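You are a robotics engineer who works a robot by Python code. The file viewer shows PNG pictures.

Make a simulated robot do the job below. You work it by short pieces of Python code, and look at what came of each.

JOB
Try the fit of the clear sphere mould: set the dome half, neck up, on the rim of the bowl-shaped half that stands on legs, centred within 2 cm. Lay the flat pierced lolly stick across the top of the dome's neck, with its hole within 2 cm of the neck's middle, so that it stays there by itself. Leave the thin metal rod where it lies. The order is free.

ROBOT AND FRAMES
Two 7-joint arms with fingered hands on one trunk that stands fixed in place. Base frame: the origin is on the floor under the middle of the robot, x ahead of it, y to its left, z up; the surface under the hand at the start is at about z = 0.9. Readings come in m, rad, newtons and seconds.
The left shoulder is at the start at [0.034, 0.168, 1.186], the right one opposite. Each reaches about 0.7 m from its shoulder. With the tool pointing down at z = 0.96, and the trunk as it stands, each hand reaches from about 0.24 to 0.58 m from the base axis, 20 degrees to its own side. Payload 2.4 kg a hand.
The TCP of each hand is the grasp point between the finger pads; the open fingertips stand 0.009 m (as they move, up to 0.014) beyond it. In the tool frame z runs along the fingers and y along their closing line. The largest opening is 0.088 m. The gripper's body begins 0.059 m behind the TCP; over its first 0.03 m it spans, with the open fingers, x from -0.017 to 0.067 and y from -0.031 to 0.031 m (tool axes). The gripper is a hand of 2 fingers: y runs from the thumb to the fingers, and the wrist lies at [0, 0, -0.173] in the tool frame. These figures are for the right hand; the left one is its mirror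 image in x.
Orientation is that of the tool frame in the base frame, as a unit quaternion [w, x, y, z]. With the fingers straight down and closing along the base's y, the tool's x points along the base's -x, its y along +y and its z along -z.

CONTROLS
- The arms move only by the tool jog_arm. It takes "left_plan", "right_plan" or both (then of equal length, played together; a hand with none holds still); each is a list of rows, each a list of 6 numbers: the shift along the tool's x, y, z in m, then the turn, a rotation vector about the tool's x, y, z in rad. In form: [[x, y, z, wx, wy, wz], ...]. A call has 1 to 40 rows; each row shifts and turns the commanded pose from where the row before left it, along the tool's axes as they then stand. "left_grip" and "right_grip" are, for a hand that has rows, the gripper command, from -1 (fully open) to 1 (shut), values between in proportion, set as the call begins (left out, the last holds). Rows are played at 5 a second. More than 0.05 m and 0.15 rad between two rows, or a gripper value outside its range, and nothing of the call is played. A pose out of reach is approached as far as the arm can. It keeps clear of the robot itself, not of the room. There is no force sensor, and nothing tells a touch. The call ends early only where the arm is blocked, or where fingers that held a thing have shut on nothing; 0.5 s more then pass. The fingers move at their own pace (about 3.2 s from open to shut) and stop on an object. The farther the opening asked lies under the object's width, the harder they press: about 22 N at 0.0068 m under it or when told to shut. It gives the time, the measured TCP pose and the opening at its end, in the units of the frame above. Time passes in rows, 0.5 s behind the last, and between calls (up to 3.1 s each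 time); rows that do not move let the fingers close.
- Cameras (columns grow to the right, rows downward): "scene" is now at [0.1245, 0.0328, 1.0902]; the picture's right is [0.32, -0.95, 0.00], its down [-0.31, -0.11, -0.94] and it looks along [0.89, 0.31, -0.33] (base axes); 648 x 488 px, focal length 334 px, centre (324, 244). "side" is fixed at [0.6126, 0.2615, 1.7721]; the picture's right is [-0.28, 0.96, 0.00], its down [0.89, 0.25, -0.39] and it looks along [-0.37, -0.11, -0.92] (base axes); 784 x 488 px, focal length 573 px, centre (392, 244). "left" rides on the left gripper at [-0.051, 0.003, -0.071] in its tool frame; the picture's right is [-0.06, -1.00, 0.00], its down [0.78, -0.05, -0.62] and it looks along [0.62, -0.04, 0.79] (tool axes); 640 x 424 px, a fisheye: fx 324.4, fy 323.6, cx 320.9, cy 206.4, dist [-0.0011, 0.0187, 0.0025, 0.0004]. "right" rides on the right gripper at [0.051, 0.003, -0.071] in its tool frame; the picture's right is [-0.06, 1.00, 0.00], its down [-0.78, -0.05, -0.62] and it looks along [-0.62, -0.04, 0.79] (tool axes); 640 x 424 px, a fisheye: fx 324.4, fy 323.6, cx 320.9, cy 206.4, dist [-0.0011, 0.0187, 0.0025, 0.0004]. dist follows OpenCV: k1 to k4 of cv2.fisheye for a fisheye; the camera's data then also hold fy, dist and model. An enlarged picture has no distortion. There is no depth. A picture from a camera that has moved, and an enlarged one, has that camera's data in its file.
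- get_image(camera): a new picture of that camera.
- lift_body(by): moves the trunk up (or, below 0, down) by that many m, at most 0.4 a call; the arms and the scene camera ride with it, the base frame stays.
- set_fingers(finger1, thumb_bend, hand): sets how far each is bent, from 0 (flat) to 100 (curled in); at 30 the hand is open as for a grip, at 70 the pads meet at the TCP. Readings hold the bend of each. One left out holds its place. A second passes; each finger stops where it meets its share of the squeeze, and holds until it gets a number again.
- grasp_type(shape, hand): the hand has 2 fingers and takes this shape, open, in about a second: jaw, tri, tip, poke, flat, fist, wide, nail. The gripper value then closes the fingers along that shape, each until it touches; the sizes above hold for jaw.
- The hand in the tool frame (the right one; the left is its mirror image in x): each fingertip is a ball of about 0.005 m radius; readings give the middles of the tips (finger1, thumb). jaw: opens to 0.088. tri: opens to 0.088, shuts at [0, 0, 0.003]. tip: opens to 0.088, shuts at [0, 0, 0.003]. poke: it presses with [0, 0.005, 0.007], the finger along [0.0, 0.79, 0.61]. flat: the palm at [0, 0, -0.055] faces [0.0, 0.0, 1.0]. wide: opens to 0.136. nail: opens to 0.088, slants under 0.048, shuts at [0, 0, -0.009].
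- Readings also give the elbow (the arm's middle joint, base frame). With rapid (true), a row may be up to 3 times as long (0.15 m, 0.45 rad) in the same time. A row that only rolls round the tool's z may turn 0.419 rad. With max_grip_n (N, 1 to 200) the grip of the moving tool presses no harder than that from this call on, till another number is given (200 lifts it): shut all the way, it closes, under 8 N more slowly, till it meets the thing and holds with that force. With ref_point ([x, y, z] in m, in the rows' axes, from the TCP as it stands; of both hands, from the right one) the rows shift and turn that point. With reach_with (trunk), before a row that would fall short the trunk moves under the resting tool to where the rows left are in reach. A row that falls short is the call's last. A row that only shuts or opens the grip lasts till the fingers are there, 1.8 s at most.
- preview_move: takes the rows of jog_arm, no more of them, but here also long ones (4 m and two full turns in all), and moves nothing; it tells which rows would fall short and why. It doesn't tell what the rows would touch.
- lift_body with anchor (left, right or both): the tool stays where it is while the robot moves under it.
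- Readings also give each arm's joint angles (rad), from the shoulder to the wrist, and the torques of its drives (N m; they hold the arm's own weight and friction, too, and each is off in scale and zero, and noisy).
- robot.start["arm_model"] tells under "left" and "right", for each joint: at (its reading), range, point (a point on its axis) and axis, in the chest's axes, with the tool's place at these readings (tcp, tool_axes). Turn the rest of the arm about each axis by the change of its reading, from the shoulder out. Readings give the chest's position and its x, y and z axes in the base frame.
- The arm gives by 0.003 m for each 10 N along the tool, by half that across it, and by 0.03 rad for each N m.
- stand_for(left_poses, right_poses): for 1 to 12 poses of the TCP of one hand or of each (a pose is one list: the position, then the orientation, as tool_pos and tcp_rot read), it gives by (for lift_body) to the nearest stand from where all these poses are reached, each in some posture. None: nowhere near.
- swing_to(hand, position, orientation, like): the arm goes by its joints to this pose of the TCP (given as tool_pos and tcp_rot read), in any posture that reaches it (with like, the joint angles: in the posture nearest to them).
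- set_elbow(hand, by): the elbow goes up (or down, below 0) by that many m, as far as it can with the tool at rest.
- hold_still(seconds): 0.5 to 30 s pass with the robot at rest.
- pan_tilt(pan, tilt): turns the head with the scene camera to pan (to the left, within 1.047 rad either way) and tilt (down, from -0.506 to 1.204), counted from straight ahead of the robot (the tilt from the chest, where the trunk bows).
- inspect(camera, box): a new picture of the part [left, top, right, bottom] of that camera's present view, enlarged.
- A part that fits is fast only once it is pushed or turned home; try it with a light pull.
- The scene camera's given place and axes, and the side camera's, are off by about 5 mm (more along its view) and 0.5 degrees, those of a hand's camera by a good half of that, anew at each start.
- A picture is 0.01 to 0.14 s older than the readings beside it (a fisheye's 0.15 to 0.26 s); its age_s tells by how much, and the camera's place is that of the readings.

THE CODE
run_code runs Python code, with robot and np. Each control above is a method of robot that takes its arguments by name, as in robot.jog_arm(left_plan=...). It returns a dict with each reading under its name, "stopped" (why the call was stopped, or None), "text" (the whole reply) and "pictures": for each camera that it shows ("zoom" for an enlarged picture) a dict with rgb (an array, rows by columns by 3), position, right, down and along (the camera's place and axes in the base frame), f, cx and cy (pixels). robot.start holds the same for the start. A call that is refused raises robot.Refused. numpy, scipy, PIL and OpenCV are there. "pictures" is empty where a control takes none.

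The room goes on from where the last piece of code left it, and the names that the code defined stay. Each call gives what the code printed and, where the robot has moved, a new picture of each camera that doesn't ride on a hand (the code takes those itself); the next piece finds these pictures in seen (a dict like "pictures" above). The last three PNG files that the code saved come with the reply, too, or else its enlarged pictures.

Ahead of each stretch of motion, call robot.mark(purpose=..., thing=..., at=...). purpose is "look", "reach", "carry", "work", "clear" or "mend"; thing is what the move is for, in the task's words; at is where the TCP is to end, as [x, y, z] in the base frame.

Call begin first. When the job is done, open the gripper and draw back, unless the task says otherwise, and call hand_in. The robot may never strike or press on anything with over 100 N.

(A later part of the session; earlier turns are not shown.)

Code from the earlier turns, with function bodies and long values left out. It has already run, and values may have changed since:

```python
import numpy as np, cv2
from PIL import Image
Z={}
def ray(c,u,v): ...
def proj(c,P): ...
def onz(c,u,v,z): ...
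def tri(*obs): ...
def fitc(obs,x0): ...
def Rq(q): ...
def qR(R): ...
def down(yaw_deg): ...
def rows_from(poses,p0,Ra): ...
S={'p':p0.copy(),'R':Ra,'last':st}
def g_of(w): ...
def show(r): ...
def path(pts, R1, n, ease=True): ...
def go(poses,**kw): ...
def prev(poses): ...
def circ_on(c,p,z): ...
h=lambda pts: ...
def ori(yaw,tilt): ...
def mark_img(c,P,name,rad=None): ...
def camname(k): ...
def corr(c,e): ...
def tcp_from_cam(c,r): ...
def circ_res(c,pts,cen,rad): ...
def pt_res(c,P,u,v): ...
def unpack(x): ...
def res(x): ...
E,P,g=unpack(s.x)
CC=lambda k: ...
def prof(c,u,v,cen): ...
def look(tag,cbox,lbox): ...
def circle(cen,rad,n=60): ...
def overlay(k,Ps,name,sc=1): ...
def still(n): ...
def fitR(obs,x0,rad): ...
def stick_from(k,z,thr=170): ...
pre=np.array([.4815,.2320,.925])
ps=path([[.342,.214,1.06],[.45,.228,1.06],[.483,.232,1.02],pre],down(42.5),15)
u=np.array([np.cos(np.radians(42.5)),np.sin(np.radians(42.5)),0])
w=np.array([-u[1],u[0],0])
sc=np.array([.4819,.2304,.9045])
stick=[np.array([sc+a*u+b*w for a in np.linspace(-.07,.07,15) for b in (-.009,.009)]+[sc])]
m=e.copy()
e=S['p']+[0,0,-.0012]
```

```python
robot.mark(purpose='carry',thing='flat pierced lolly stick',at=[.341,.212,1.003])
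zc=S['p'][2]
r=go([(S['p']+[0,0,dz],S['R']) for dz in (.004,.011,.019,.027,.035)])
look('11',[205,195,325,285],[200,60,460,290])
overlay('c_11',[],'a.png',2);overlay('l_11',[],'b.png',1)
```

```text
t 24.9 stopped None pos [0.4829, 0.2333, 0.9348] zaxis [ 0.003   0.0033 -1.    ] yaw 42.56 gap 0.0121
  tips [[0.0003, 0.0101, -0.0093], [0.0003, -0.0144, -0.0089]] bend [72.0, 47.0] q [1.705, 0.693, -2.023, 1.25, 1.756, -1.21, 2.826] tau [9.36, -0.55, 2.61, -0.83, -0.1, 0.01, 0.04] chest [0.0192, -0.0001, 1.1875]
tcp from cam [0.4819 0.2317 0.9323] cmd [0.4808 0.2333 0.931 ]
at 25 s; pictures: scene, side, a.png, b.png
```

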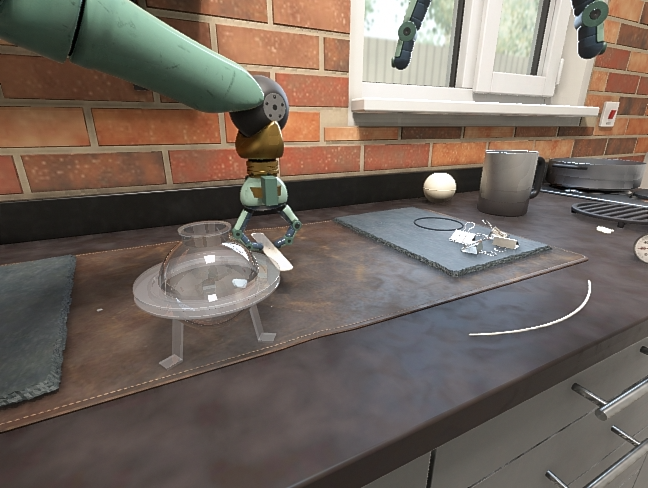

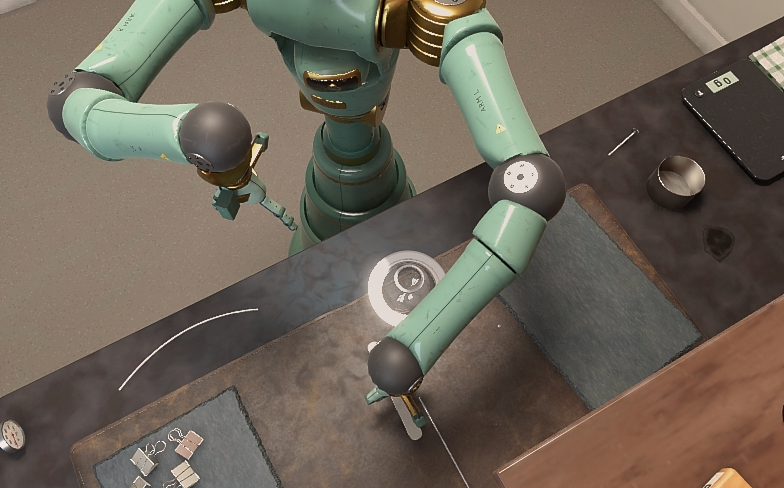

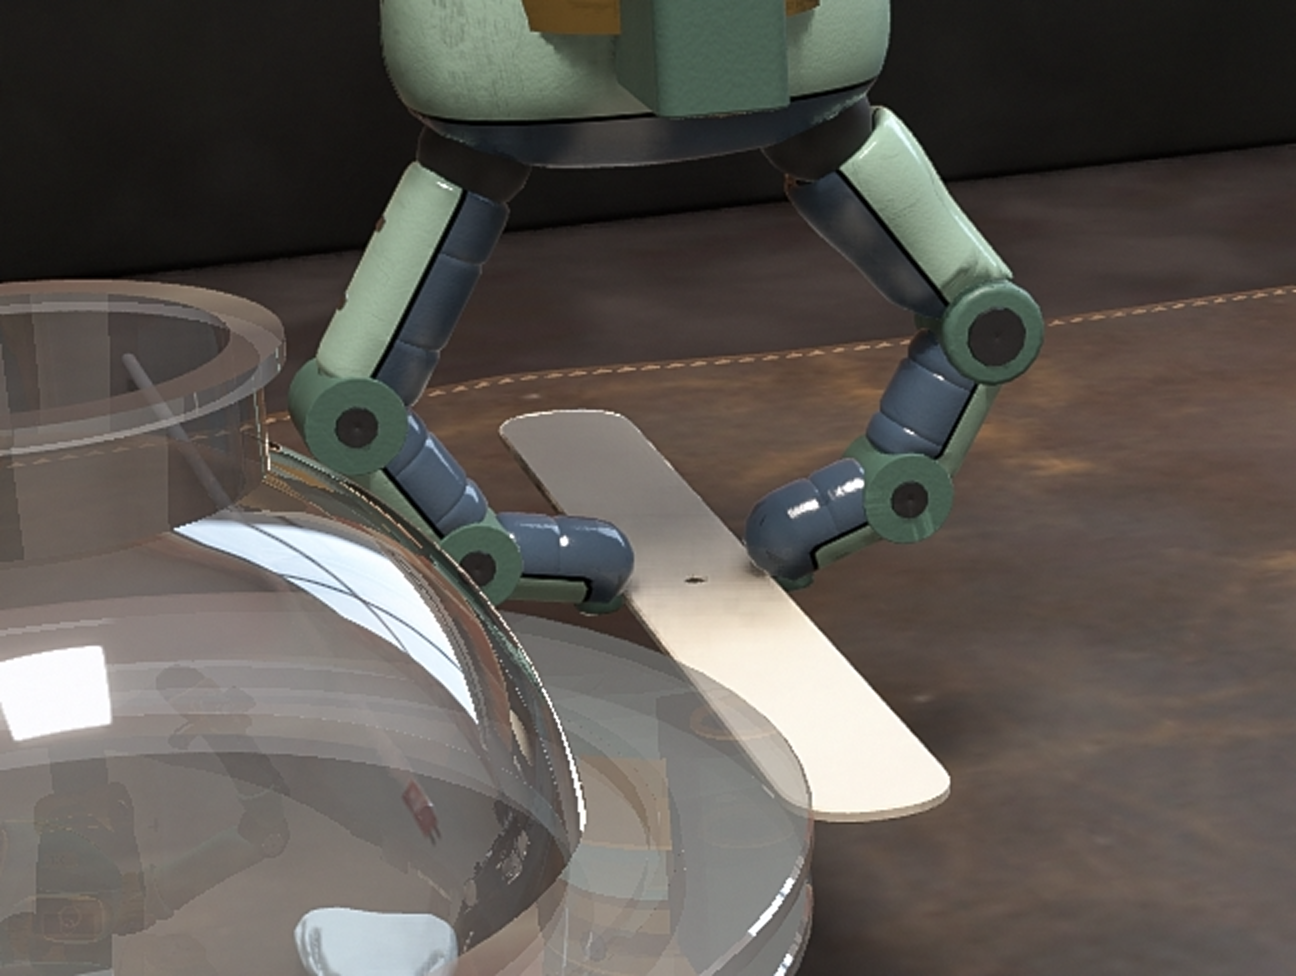

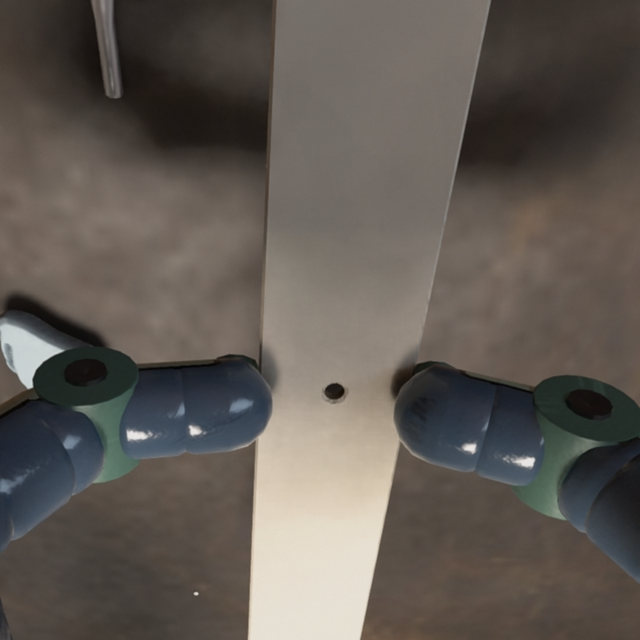

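```python
nk=circ_on(CC('c_6'),h([(395,372),(724,350),(600,314),(520,404)]),1.0070);print('neck',nk)
Z['s_11']=robot.inspect(camera='side',box=[340,240,476,328])['pictures']['zoom']
hp=tri((CC('c_11'),*h([(696,579)])[0]),(CC('l_11'),335,393));tp,R=tcp_from_cam(Z['L_11'],S['last']);hole_t=R.inv().apply(hp[0]-tp);print(hp,hole_t)
Rp=down(10)
neck=np.array([.3405,.2107,1.007])
e=neck-Rp.apply(hole_t)-np.array([.0007,-.0018,0]);e[2]=1.014
ps=path([[.484,.233,1.03],[.47,.232,1.055],[e[0]+.005,e[1],1.05],e],Rp,17)
def dome_h(rr): return 1.007 if rr<.022 else (0.961+np.sqrt(.0415**2-rr**2) if rr<.041 else (.966 if rr<.061 else .903))
for p,Q in ps:
    pts=p+Q.apply([[a,b,-.004] for a in np.linspace(-.075,.075,16) for b in (-.011,.007)]+[[0,b,-.003] for b in np.linspace(-.04,.04,9)])
    print(round(min(q[2]-dome_h(max(0,np.hypot(*(q-neck)[:2])-.008)) for q in pts),3),end=' ')
pv=robot.preview_move(left_plan=rows_from(ps+[(e-[0,0,.015],Rp)],S['p'],S['R']))['text'];print(pv)
```

```text
neck (array([0.3438, 0.2123, 0.0217]), np.float64(0.00012607455364634784))
(array([0.4835, 0.2294, 0.938 ]), [0.0003, 0.0003]) [ 0.0003 -0.0028 -0.0057]
0.033 0.039 0.048 0.061 0.077 0.095 0.051 0.052 0.034 0.038 0.038 0.035 0.03 0.024 0.017 0.012 0.01 every row is in reach
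left fingertips at the last pose, as now bent (base frame): [[0.338, 0.224, 1.01], [0.342, 0.199, 1.01]]
at 25 s; pictures: scene, side, 108_zoom.png
```

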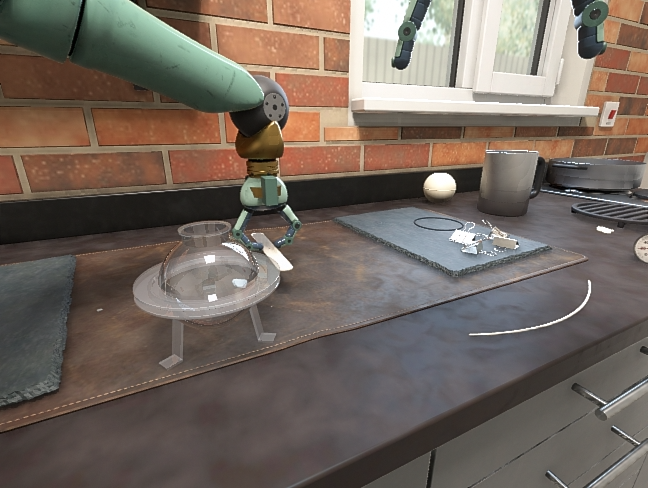

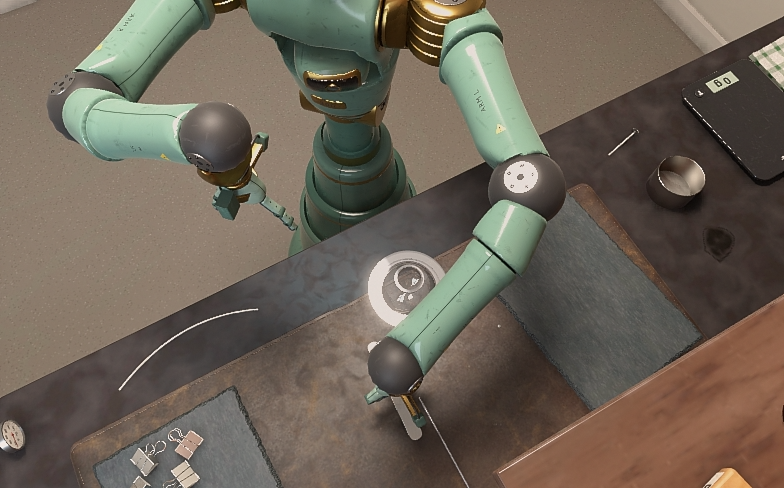

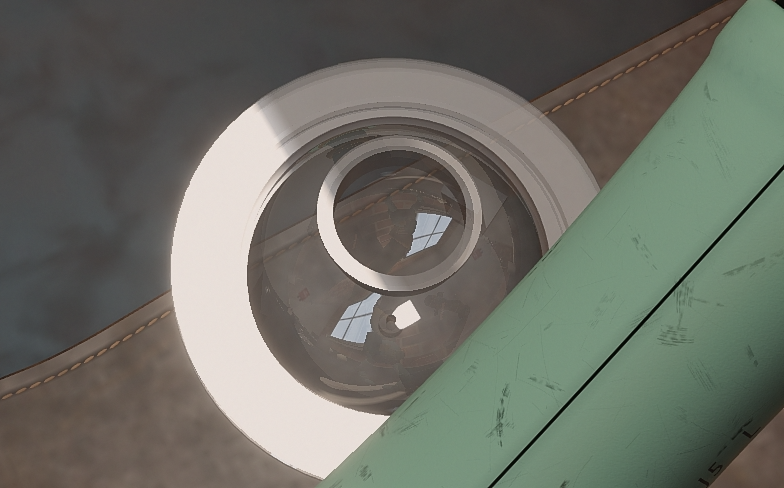

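```python
nk=fitR([('c_6',h([(395,372),(724,350),(600,314),(520,404)])),('s_11',[(317,213),(482,214),(398,136),(401,291)])],[.3405,.2107,1.007],.0211);print(nk)
robot.mark(purpose='carry',thing='flat pierced lolly stick',at=[.340,.213,1.004])
r=go(ps)
look('12',[115,150,305,293],[200,60,460,290])
overlay('c_12',[],'a.png',2);overlay('l_12',[],'b.png',1)
```

```text
(array([0.3407, 0.2098, 1.008 ]), 0.24)
t 28.8 stopped None pos [0.3401, 0.2139, 1.0157] zaxis [-0.0003  0.004  -1.    ] yaw 9.98 gap 0.0122
  tips [[0.0003, 0.0101, -0.0093], [0.0001, -0.015, -0.0077]] bend [72.0, 47.0] q [2.025, 1.105, -2.025, 2.11, 1.669, -1.401, 2.704] tau [5.45, -2.76, 3.23, -0.92, 0.0, 0.06, 0.0] chest [0.0183, 0.0016, 1.1875]
tcp from cam [0.3399 0.215  1.0159] cmd [0.3396 0.2153 1.014 ]
at 29 s; pictures: scene, side, a.png, b.png
```

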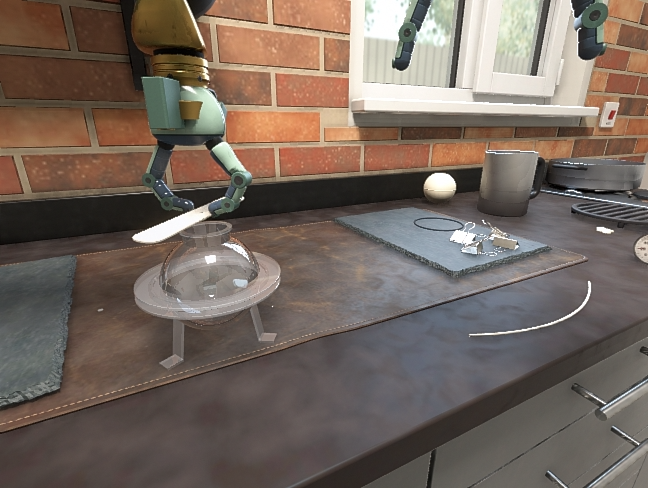

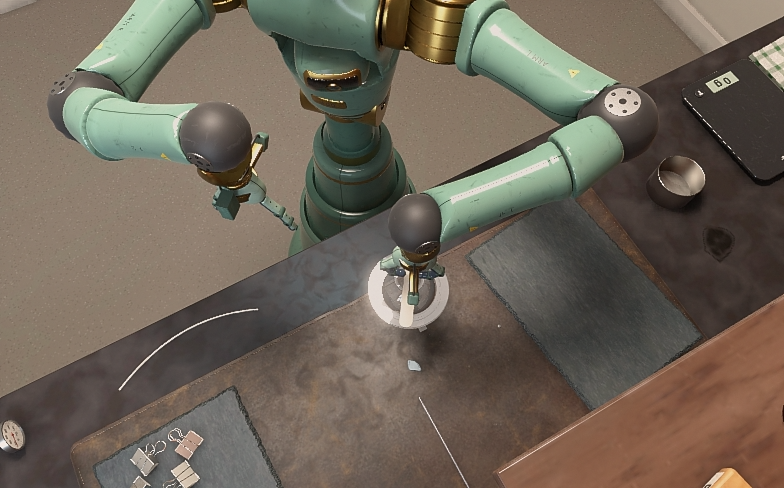

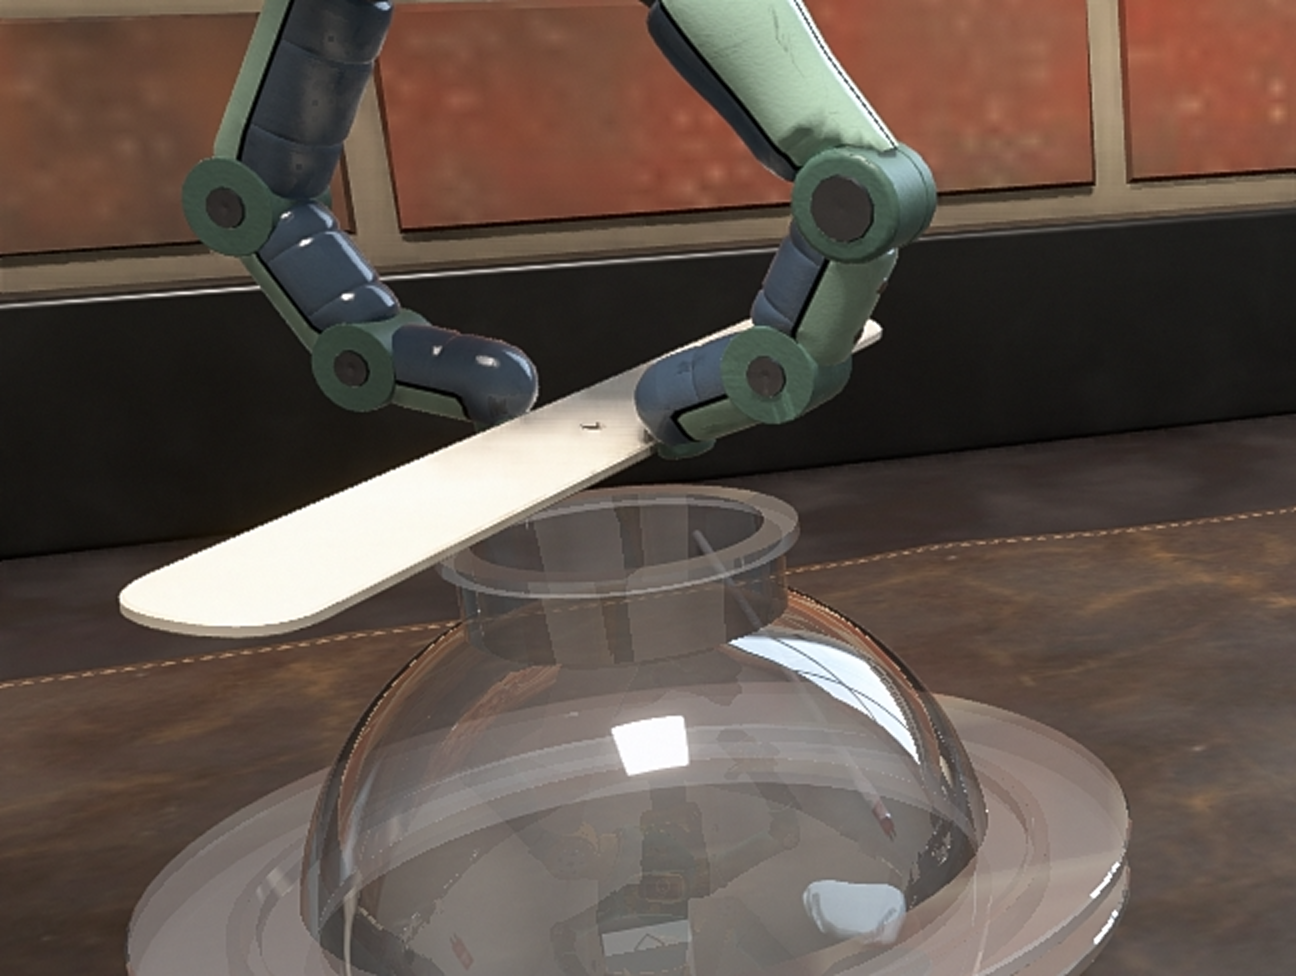

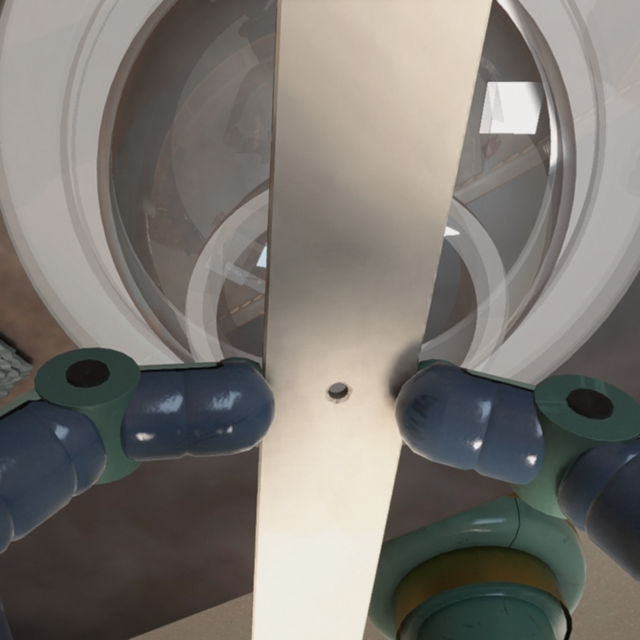

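```python
hp=tri((CC('c_12'),*h([(592,426)])[0]),(CC('l_12'),339,392));print(hp)
nk2=fitR([('c_12',h([(800,520),(660,484),(560,588),(720,568)])),('l_12',[(186,325),(510,305),(267,190),(455,200),(213,236),(490,240)])],[.3405,.2107,1.007],.0211);print(nk2,nk2[0]-hp[0])
# pitch of the stick from its near end
c=CC('c_12');ux=np.array([np.cos(np.radians(10)),np.sin(np.radians(10)),0]);wy=np.array([-ux[1],ux[0],0])
mod=[np.array([hp[0]+a*ux+b*wy for a in np.linspace(-.067,.067,15) for b in (-.009,.009)]+[hp[0]-.075*ux,hp[0]+.075*ux])]
overlay('c_12',mod+[circle(nk2[0],.0211,30)],'a.png',2)
```

```text
(array([0.3401, 0.2117, 1.0213]), [0.0001, 0.0001])
(array([0.3413, 0.2104, 1.0077]), 0.46) [ 0.0012 -0.0013 -0.0136]
at 29 s; pictures: a.png
```

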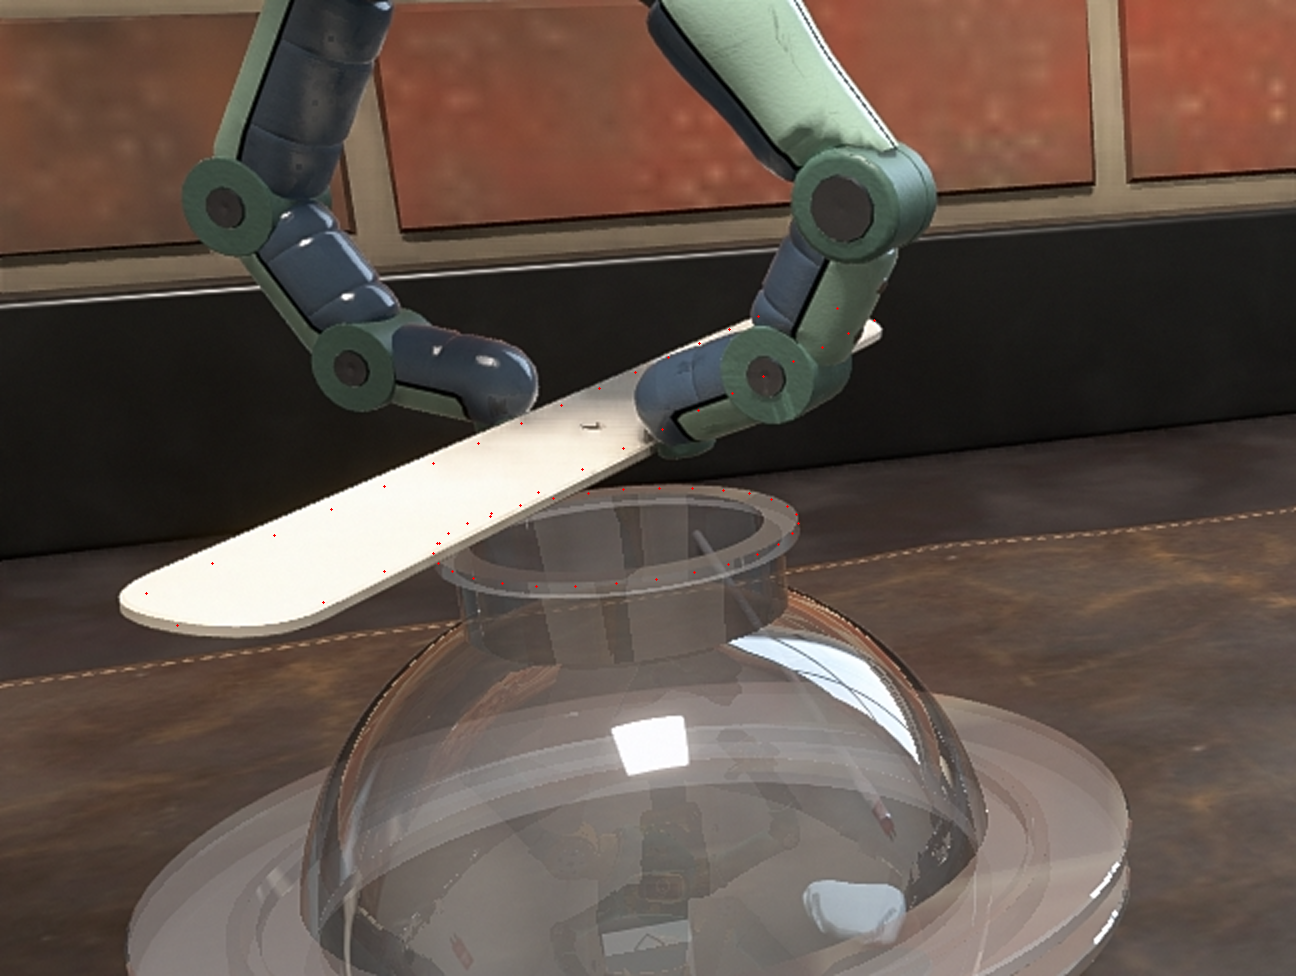

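```python
e=S['p']+[.001,-.0013,-.011]
r=go(path([S['p']+[.001,-.0013,-.003],e],Rp,4))
look('13',[150,185,260,268],[200,60,460,290])
overlay('c_13',[],'a.png',2);overlay('l_13',[],'b.png',1)
```

```text
t 29.9 stopped None pos [0.3408, 0.2123, 1.0048] zaxis [-0.0002  0.002  -1.    ] yaw 10.1 gap 0.0122
  tips [[0.0003, 0.0101, -0.0093], [0.0001, -0.015, -0.0077]] bend [72.0, 47.0] q [1.995, 1.098, -2.033, 2.108, 1.642, -1.374, 2.712] tau [5.61, -2.03, 2.85, -0.39, -0.06, -0.03, 0.06] chest [0.0183, 0.0017, 1.1875]
tcp from cam [0.34   0.2125 1.0047] cmd [0.3406 0.214  1.003 ]
at 30 s; pictures: scene, side, a.png, b.png
```

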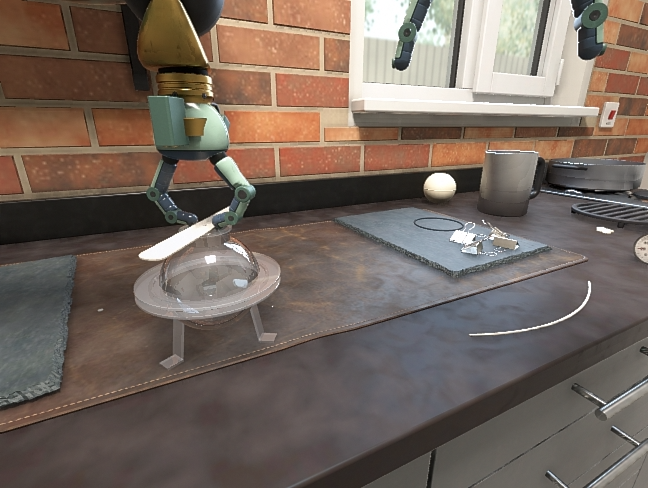

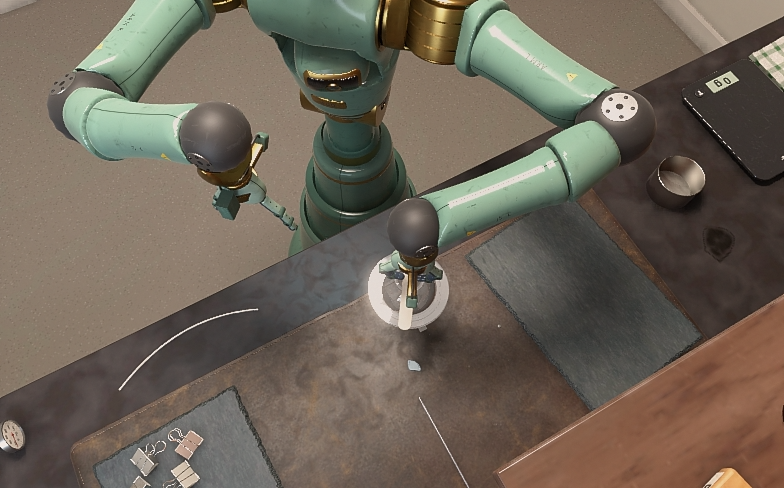

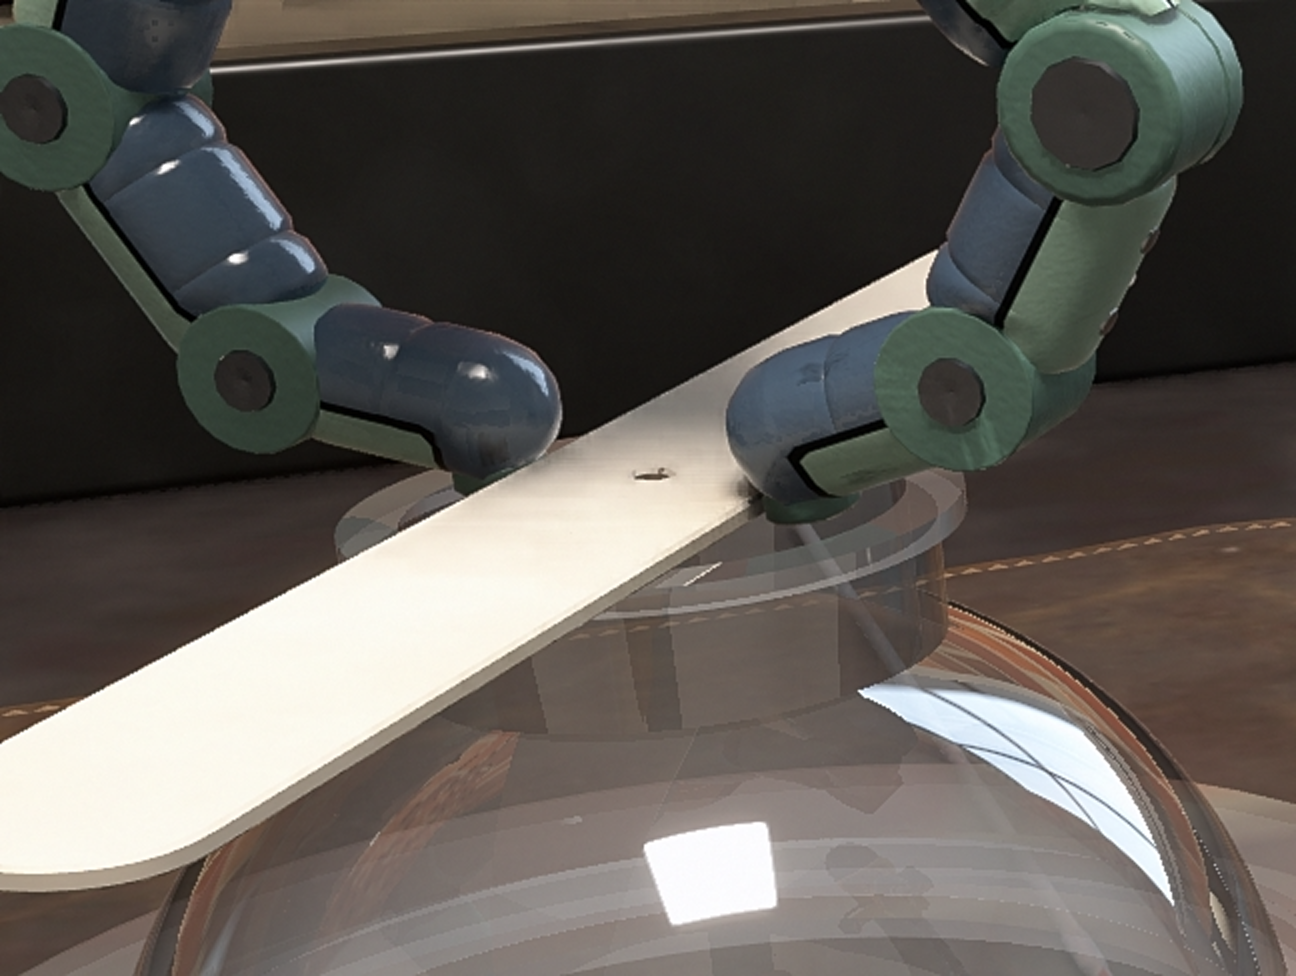

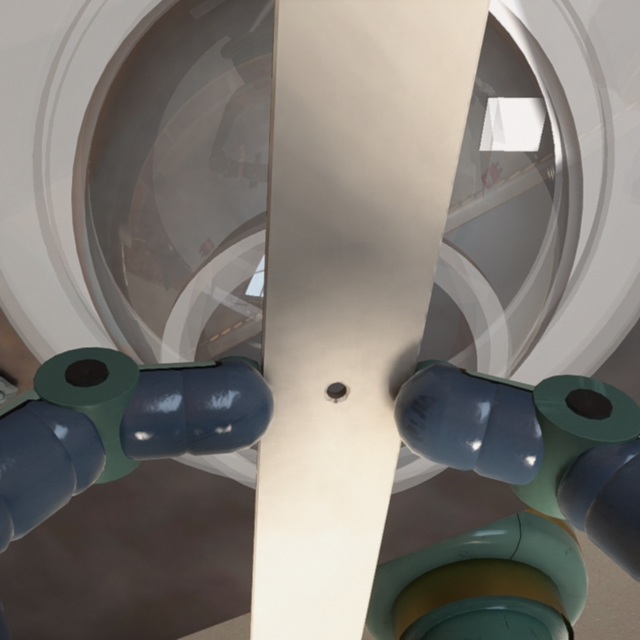

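```python
robot.mark(purpose='clear',thing='flat pierced lolly stick',at=[.340,.240,1.12])
r=go(still(1),left_grip=g_of(.03))
look('14',[150,185,260,268],[200,60,460,290])
overlay('c_14',[],'a.png',2);overlay('l_14',[],'b.png',1)
```

```text
t 31.1 stopped None pos [0.3413, 0.212, 1.0047] zaxis [-0.0002  0.002  -1.    ] yaw 10.1 gap 0.0284
  tips [[-0.0003, 0.0195, -0.0084], [-0.0001, -0.0212, -0.0093]] bend [61.0, 42.0] q [1.993, 1.094, -2.033, 2.105, 1.642, -1.374, 2.712] tau [6.01, -2.42, 2.99, -0.7, -0.09, 0.0, 0.03] chest [0.0183, 0.0016, 1.1875]
tcp from cam [0.3405 0.2122 1.0046] cmd [0.3406 0.214  1.003 ]
at 31 s; pictures: scene, side, a.png, b.png
```

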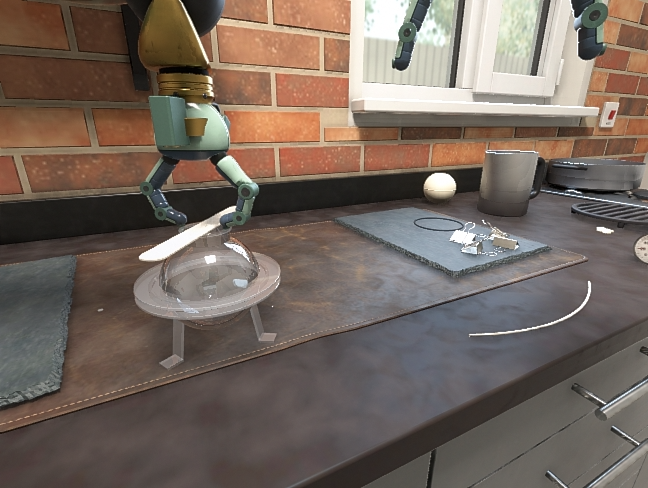

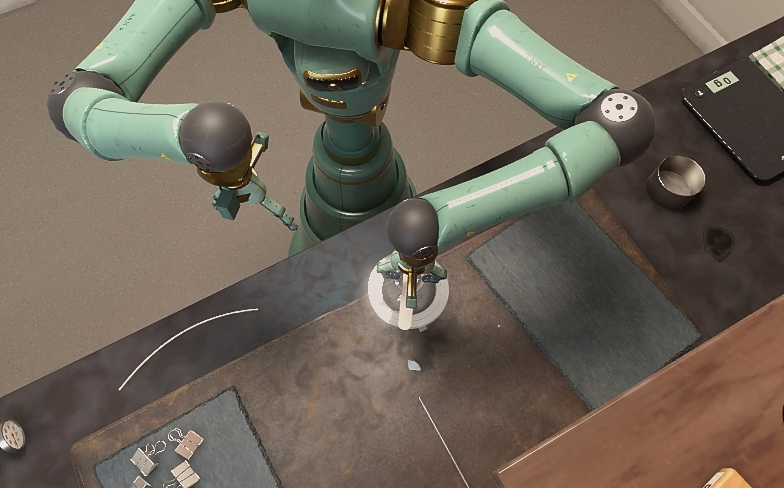

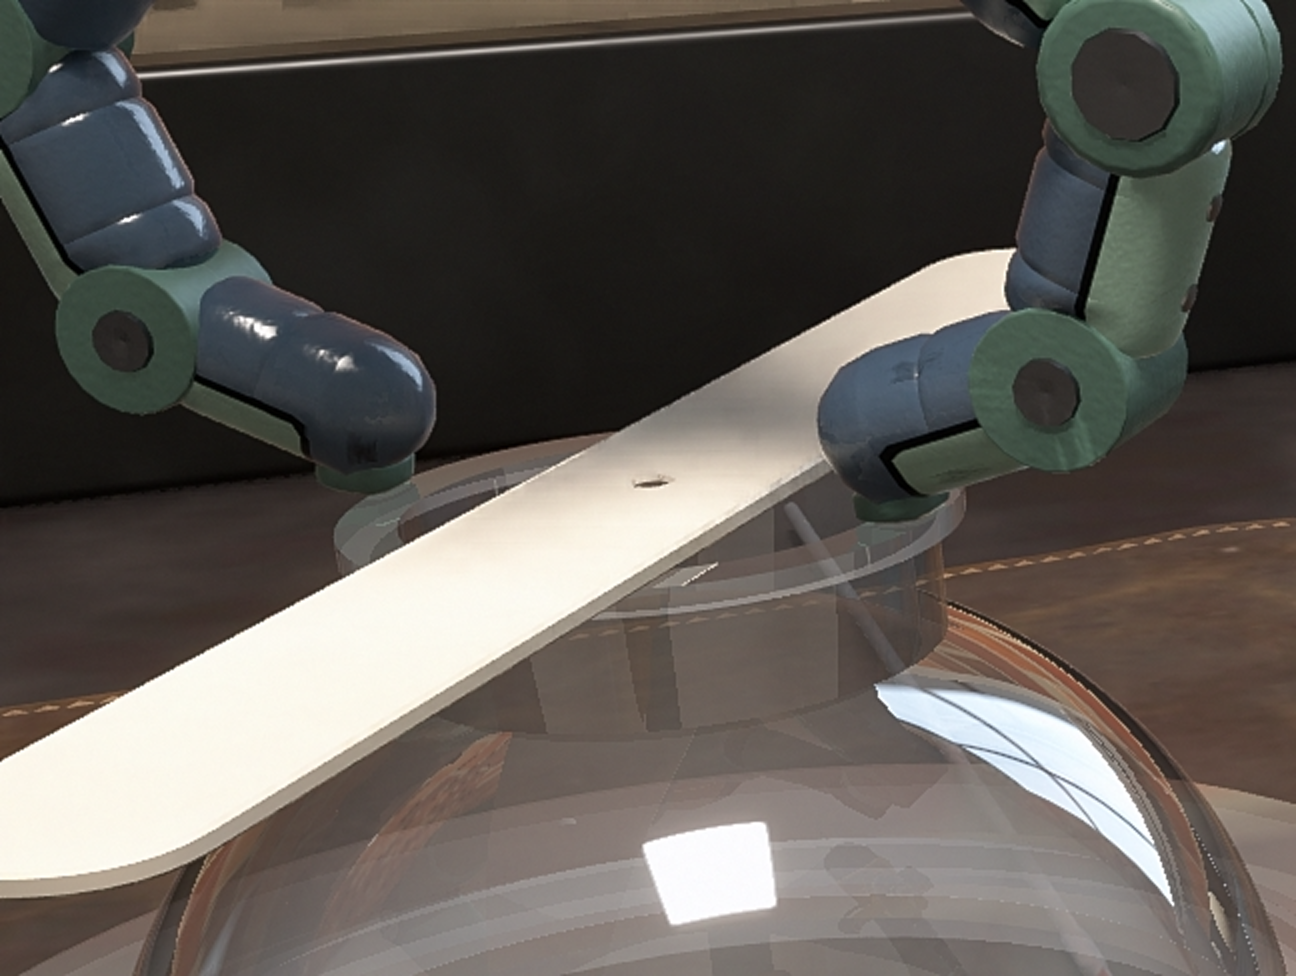

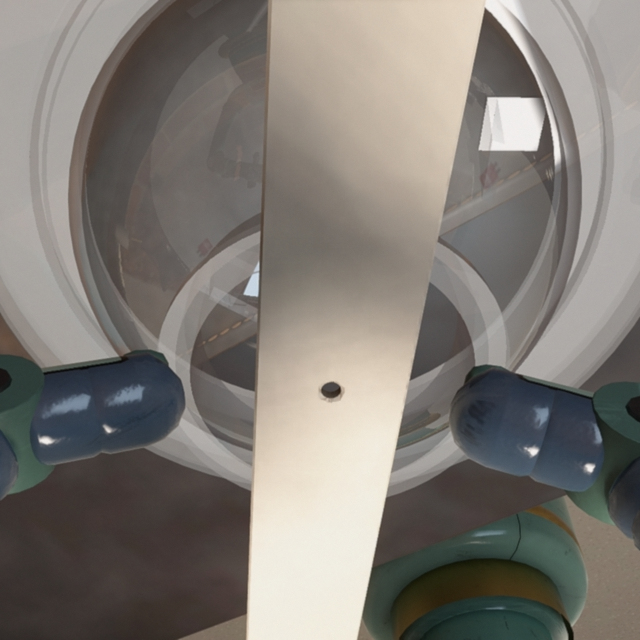

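```python
robot.mark(purpose='clear',thing='flat pierced lolly stick',at=[.335,.285,1.13])
r=go([(S['p']+[0,0,dz],S['R']) for dz in (.005,.016,.032)])
r=go(path([S['p']+[0,0,.05],[.335,.287,1.128]],down(0),10),left_grip=-1)
Z['c_15']=robot.inspect(camera='scene',box=[105,195,325,375])['pictures']['zoom']
Z['s_15']=robot.inspect(camera='side',box=[310,215,510,340])['pictures']['zoom']
overlay('c_15',[],'a.png',2);overlay('s_15',[],'b.png',2)
```

```text
t 32.1 stopped None pos [0.34, 0.2134, 1.0364] zaxis [-0.002  -0.0002 -1.    ] yaw 10.1 gap 0.0291
  tips [[-0.0003, 0.0195, -0.0084], [-0.0001, -0.0212, -0.0093]] bend [61.0, 42.0] q [2.054, 1.105, -1.981, 2.101, 1.717, -1.456, 2.697] tau [5.76, -3.17, 2.95, -1.08, -0.07, 0.01, 0.01] chest [0.0182, 0.0016, 1.1875]
t 34.5 stopped None pos [0.3352, 0.2849, 1.1289] zaxis [ 0.  0. -1.] yaw 0.11 gap 0.0877
  tips [[0.0, 0.0492, 0.0039], [0.0, -0.0491, 0.0036]] bend [30.0, 30.0] q [2.269, 1.257, -1.881, 1.943, 1.859, -1.78, 2.258] tau [4.92, -3.96, 3.02, -1.19, -0.14, -0.05, 0.0] chest [0.0181, 0.0019, 1.1873]
at 34 s; pictures: scene, side, a.png, b.png
```

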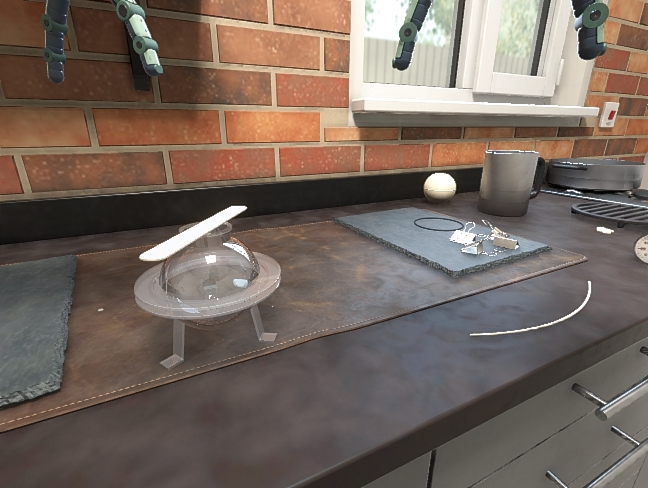

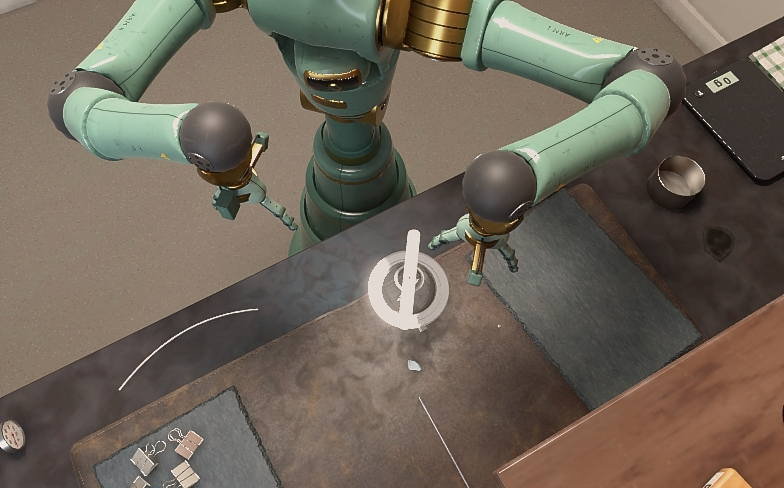

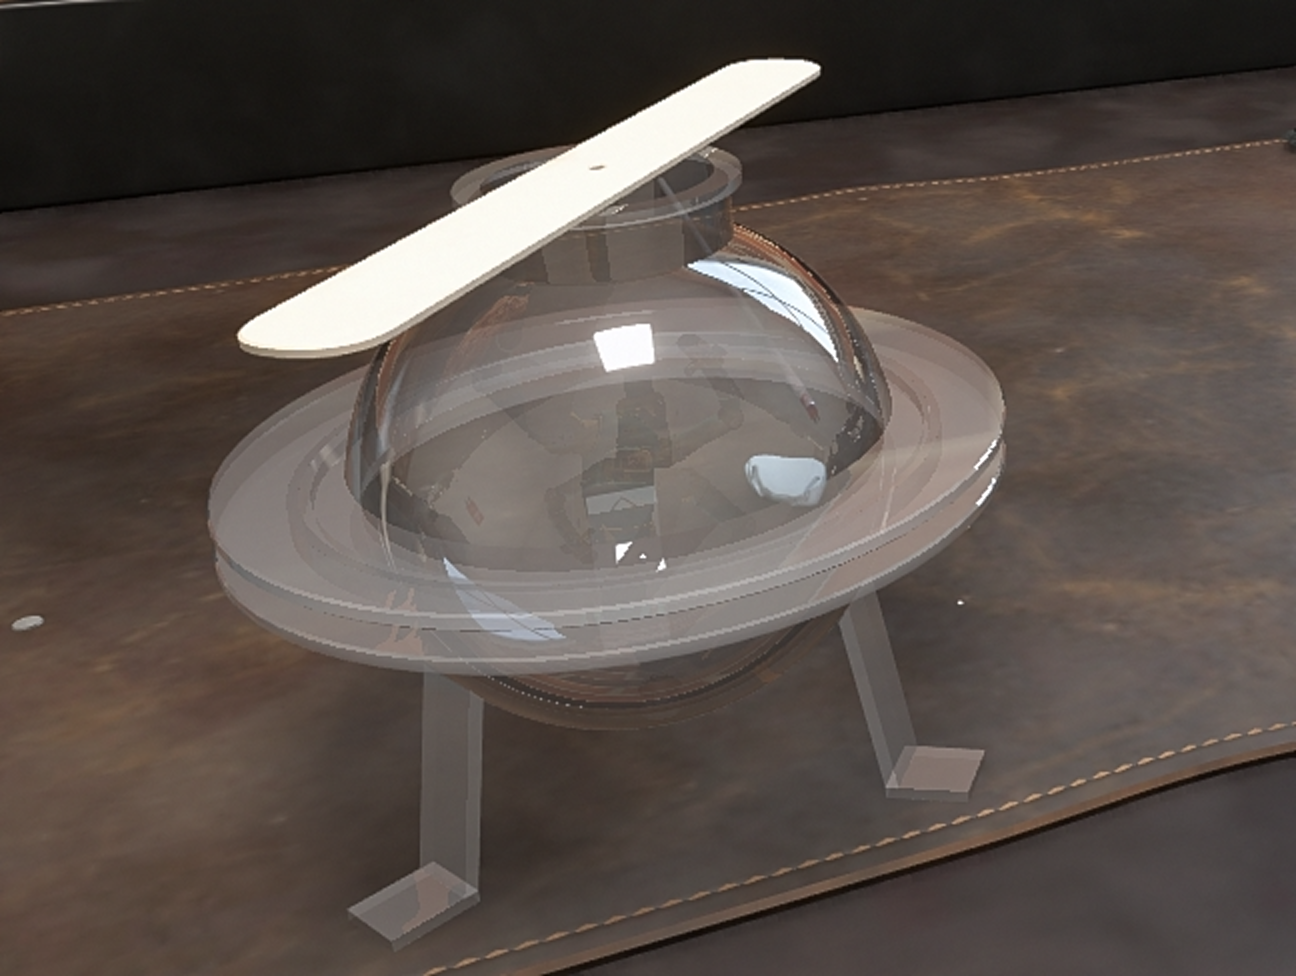

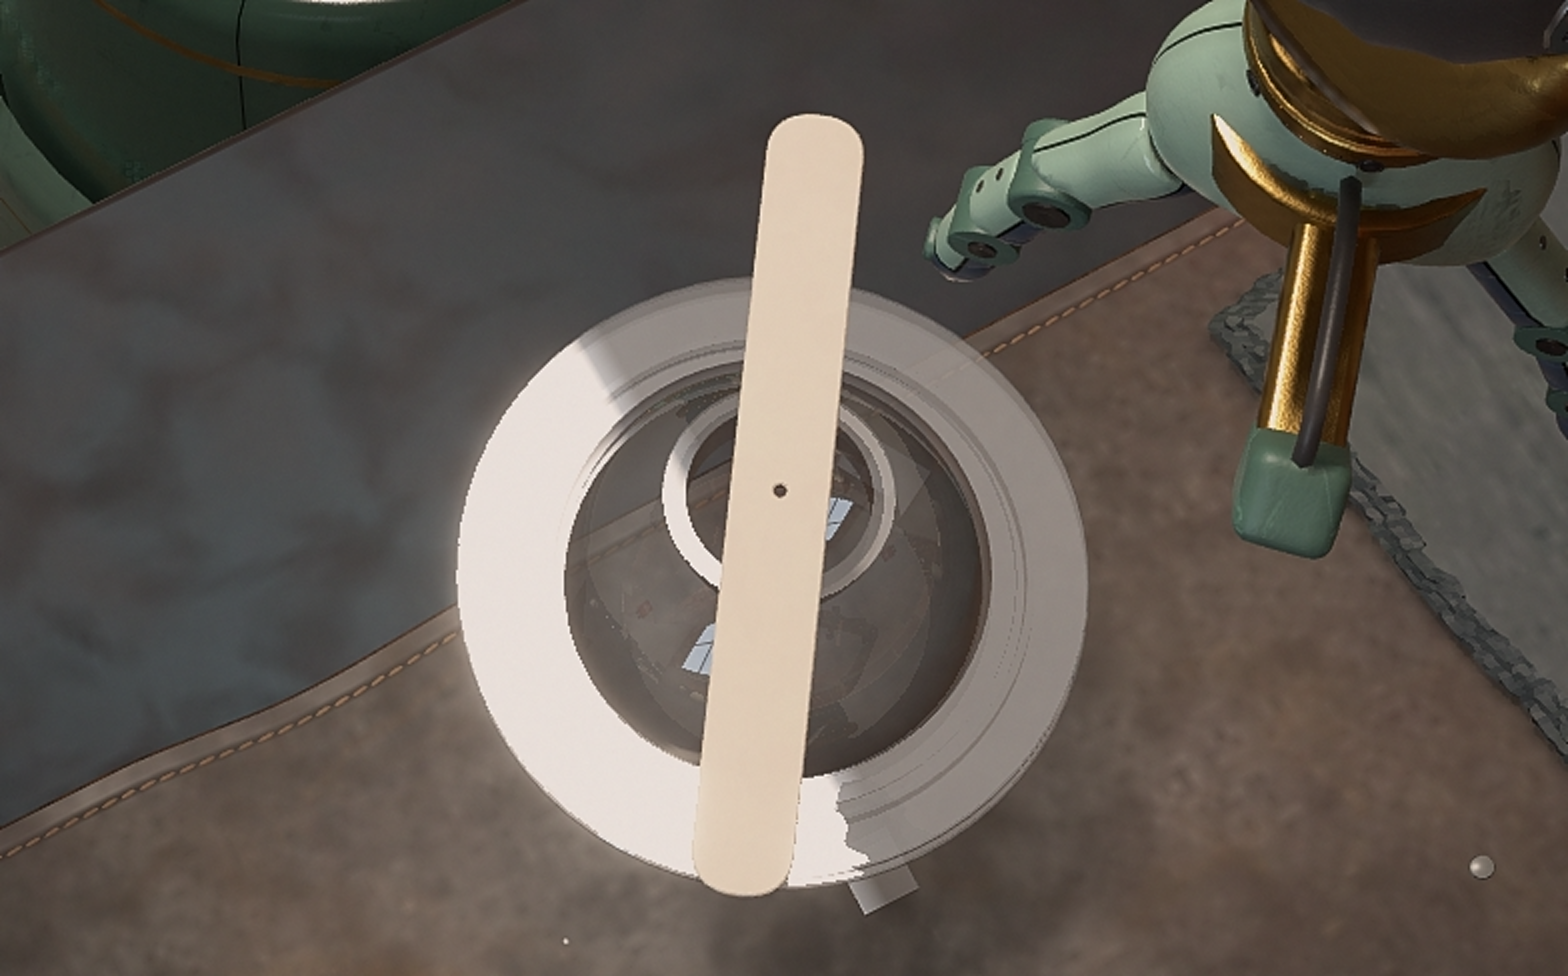

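```python
H=tri((CC('c_15'),*h([(597,168)])[0]),(CC('s_15'),*h([(780,491)])[0]));print('hole',H)
N=fitR([('c_15',h([(451,192),(742,170),(600,217)])),('s_15',h([(662,495),(897,497),(715,586),(825,598),(738,392)]))],[.3405,.2107,1.007],.0211);print('neck',N)
D=fitR([('c_15',h([(208,520),(1005,410),(480,617)])),('s_15',h([(456,570),(1086,575),(750,277)]))],[.3405,.2107,.965],.06);print('dome',D)
B=fitR([('c_15',h([(214,555),(1005,445),(480,661),(800,608)])),('s_15',h([(800,887),(1000,800)]))],[.3405,.2107,.96],.06);print('bowl',B,'at start',g[8:11])
print('hole-neck mm',1000*np.linalg.norm((H[0]-N[0])[:2]),'dome-bowl mm',1000*np.linalg.norm((D[0]-B[0])[:2]))
zz=robot.inspect(camera='side',box=[320,340,480,446])['pictures']['zoom']
Image.fromarray(np.hstack([Z['s_stick']['rgb'],zz['rgb']])).save('a.png')
```

```text
hole (array([0.3404, 0.21  , 1.0097]), [0.0001, 0.0001])
neck (array([0.3406, 0.2099, 1.0081]), 0.21)
dome (array([0.3405, 0.2097, 0.9665]), 0.49)
bowl (array([0.3406, 0.2104, 0.9599]), 0.06) at start [0.3407 0.2103 0.9594]
hole-neck mm 0.1950129968170871 dome-bowl mm 0.7412774282349327
at 34 s; pictures: a.png
```

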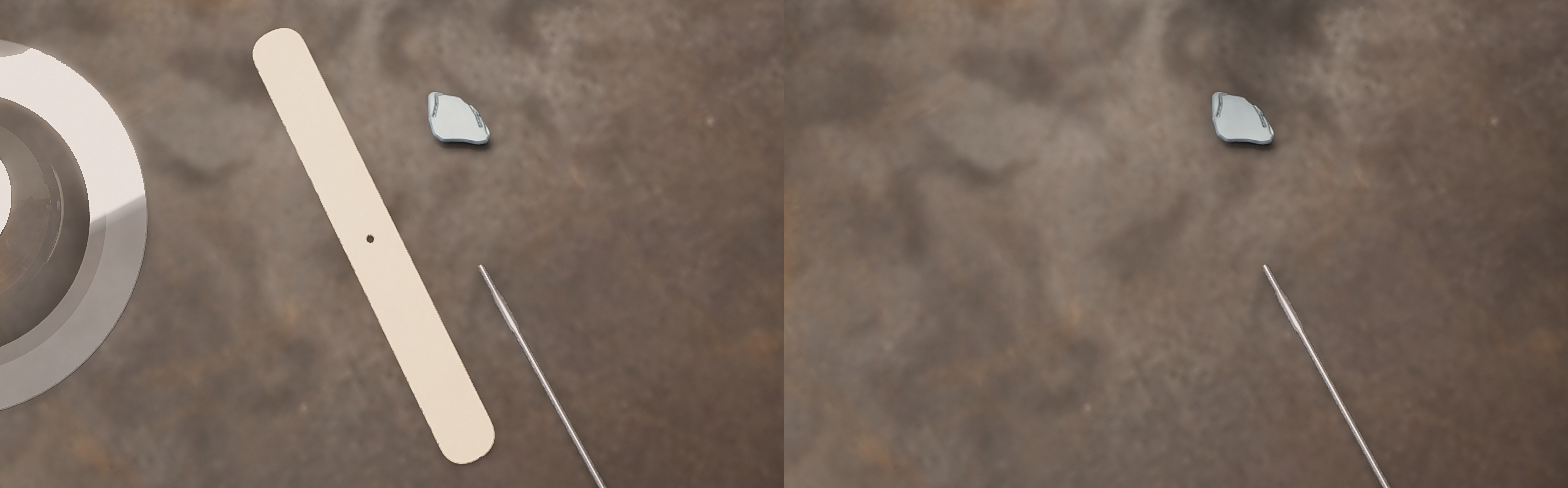

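Request:
hand_in()

```text
Handed in.
```

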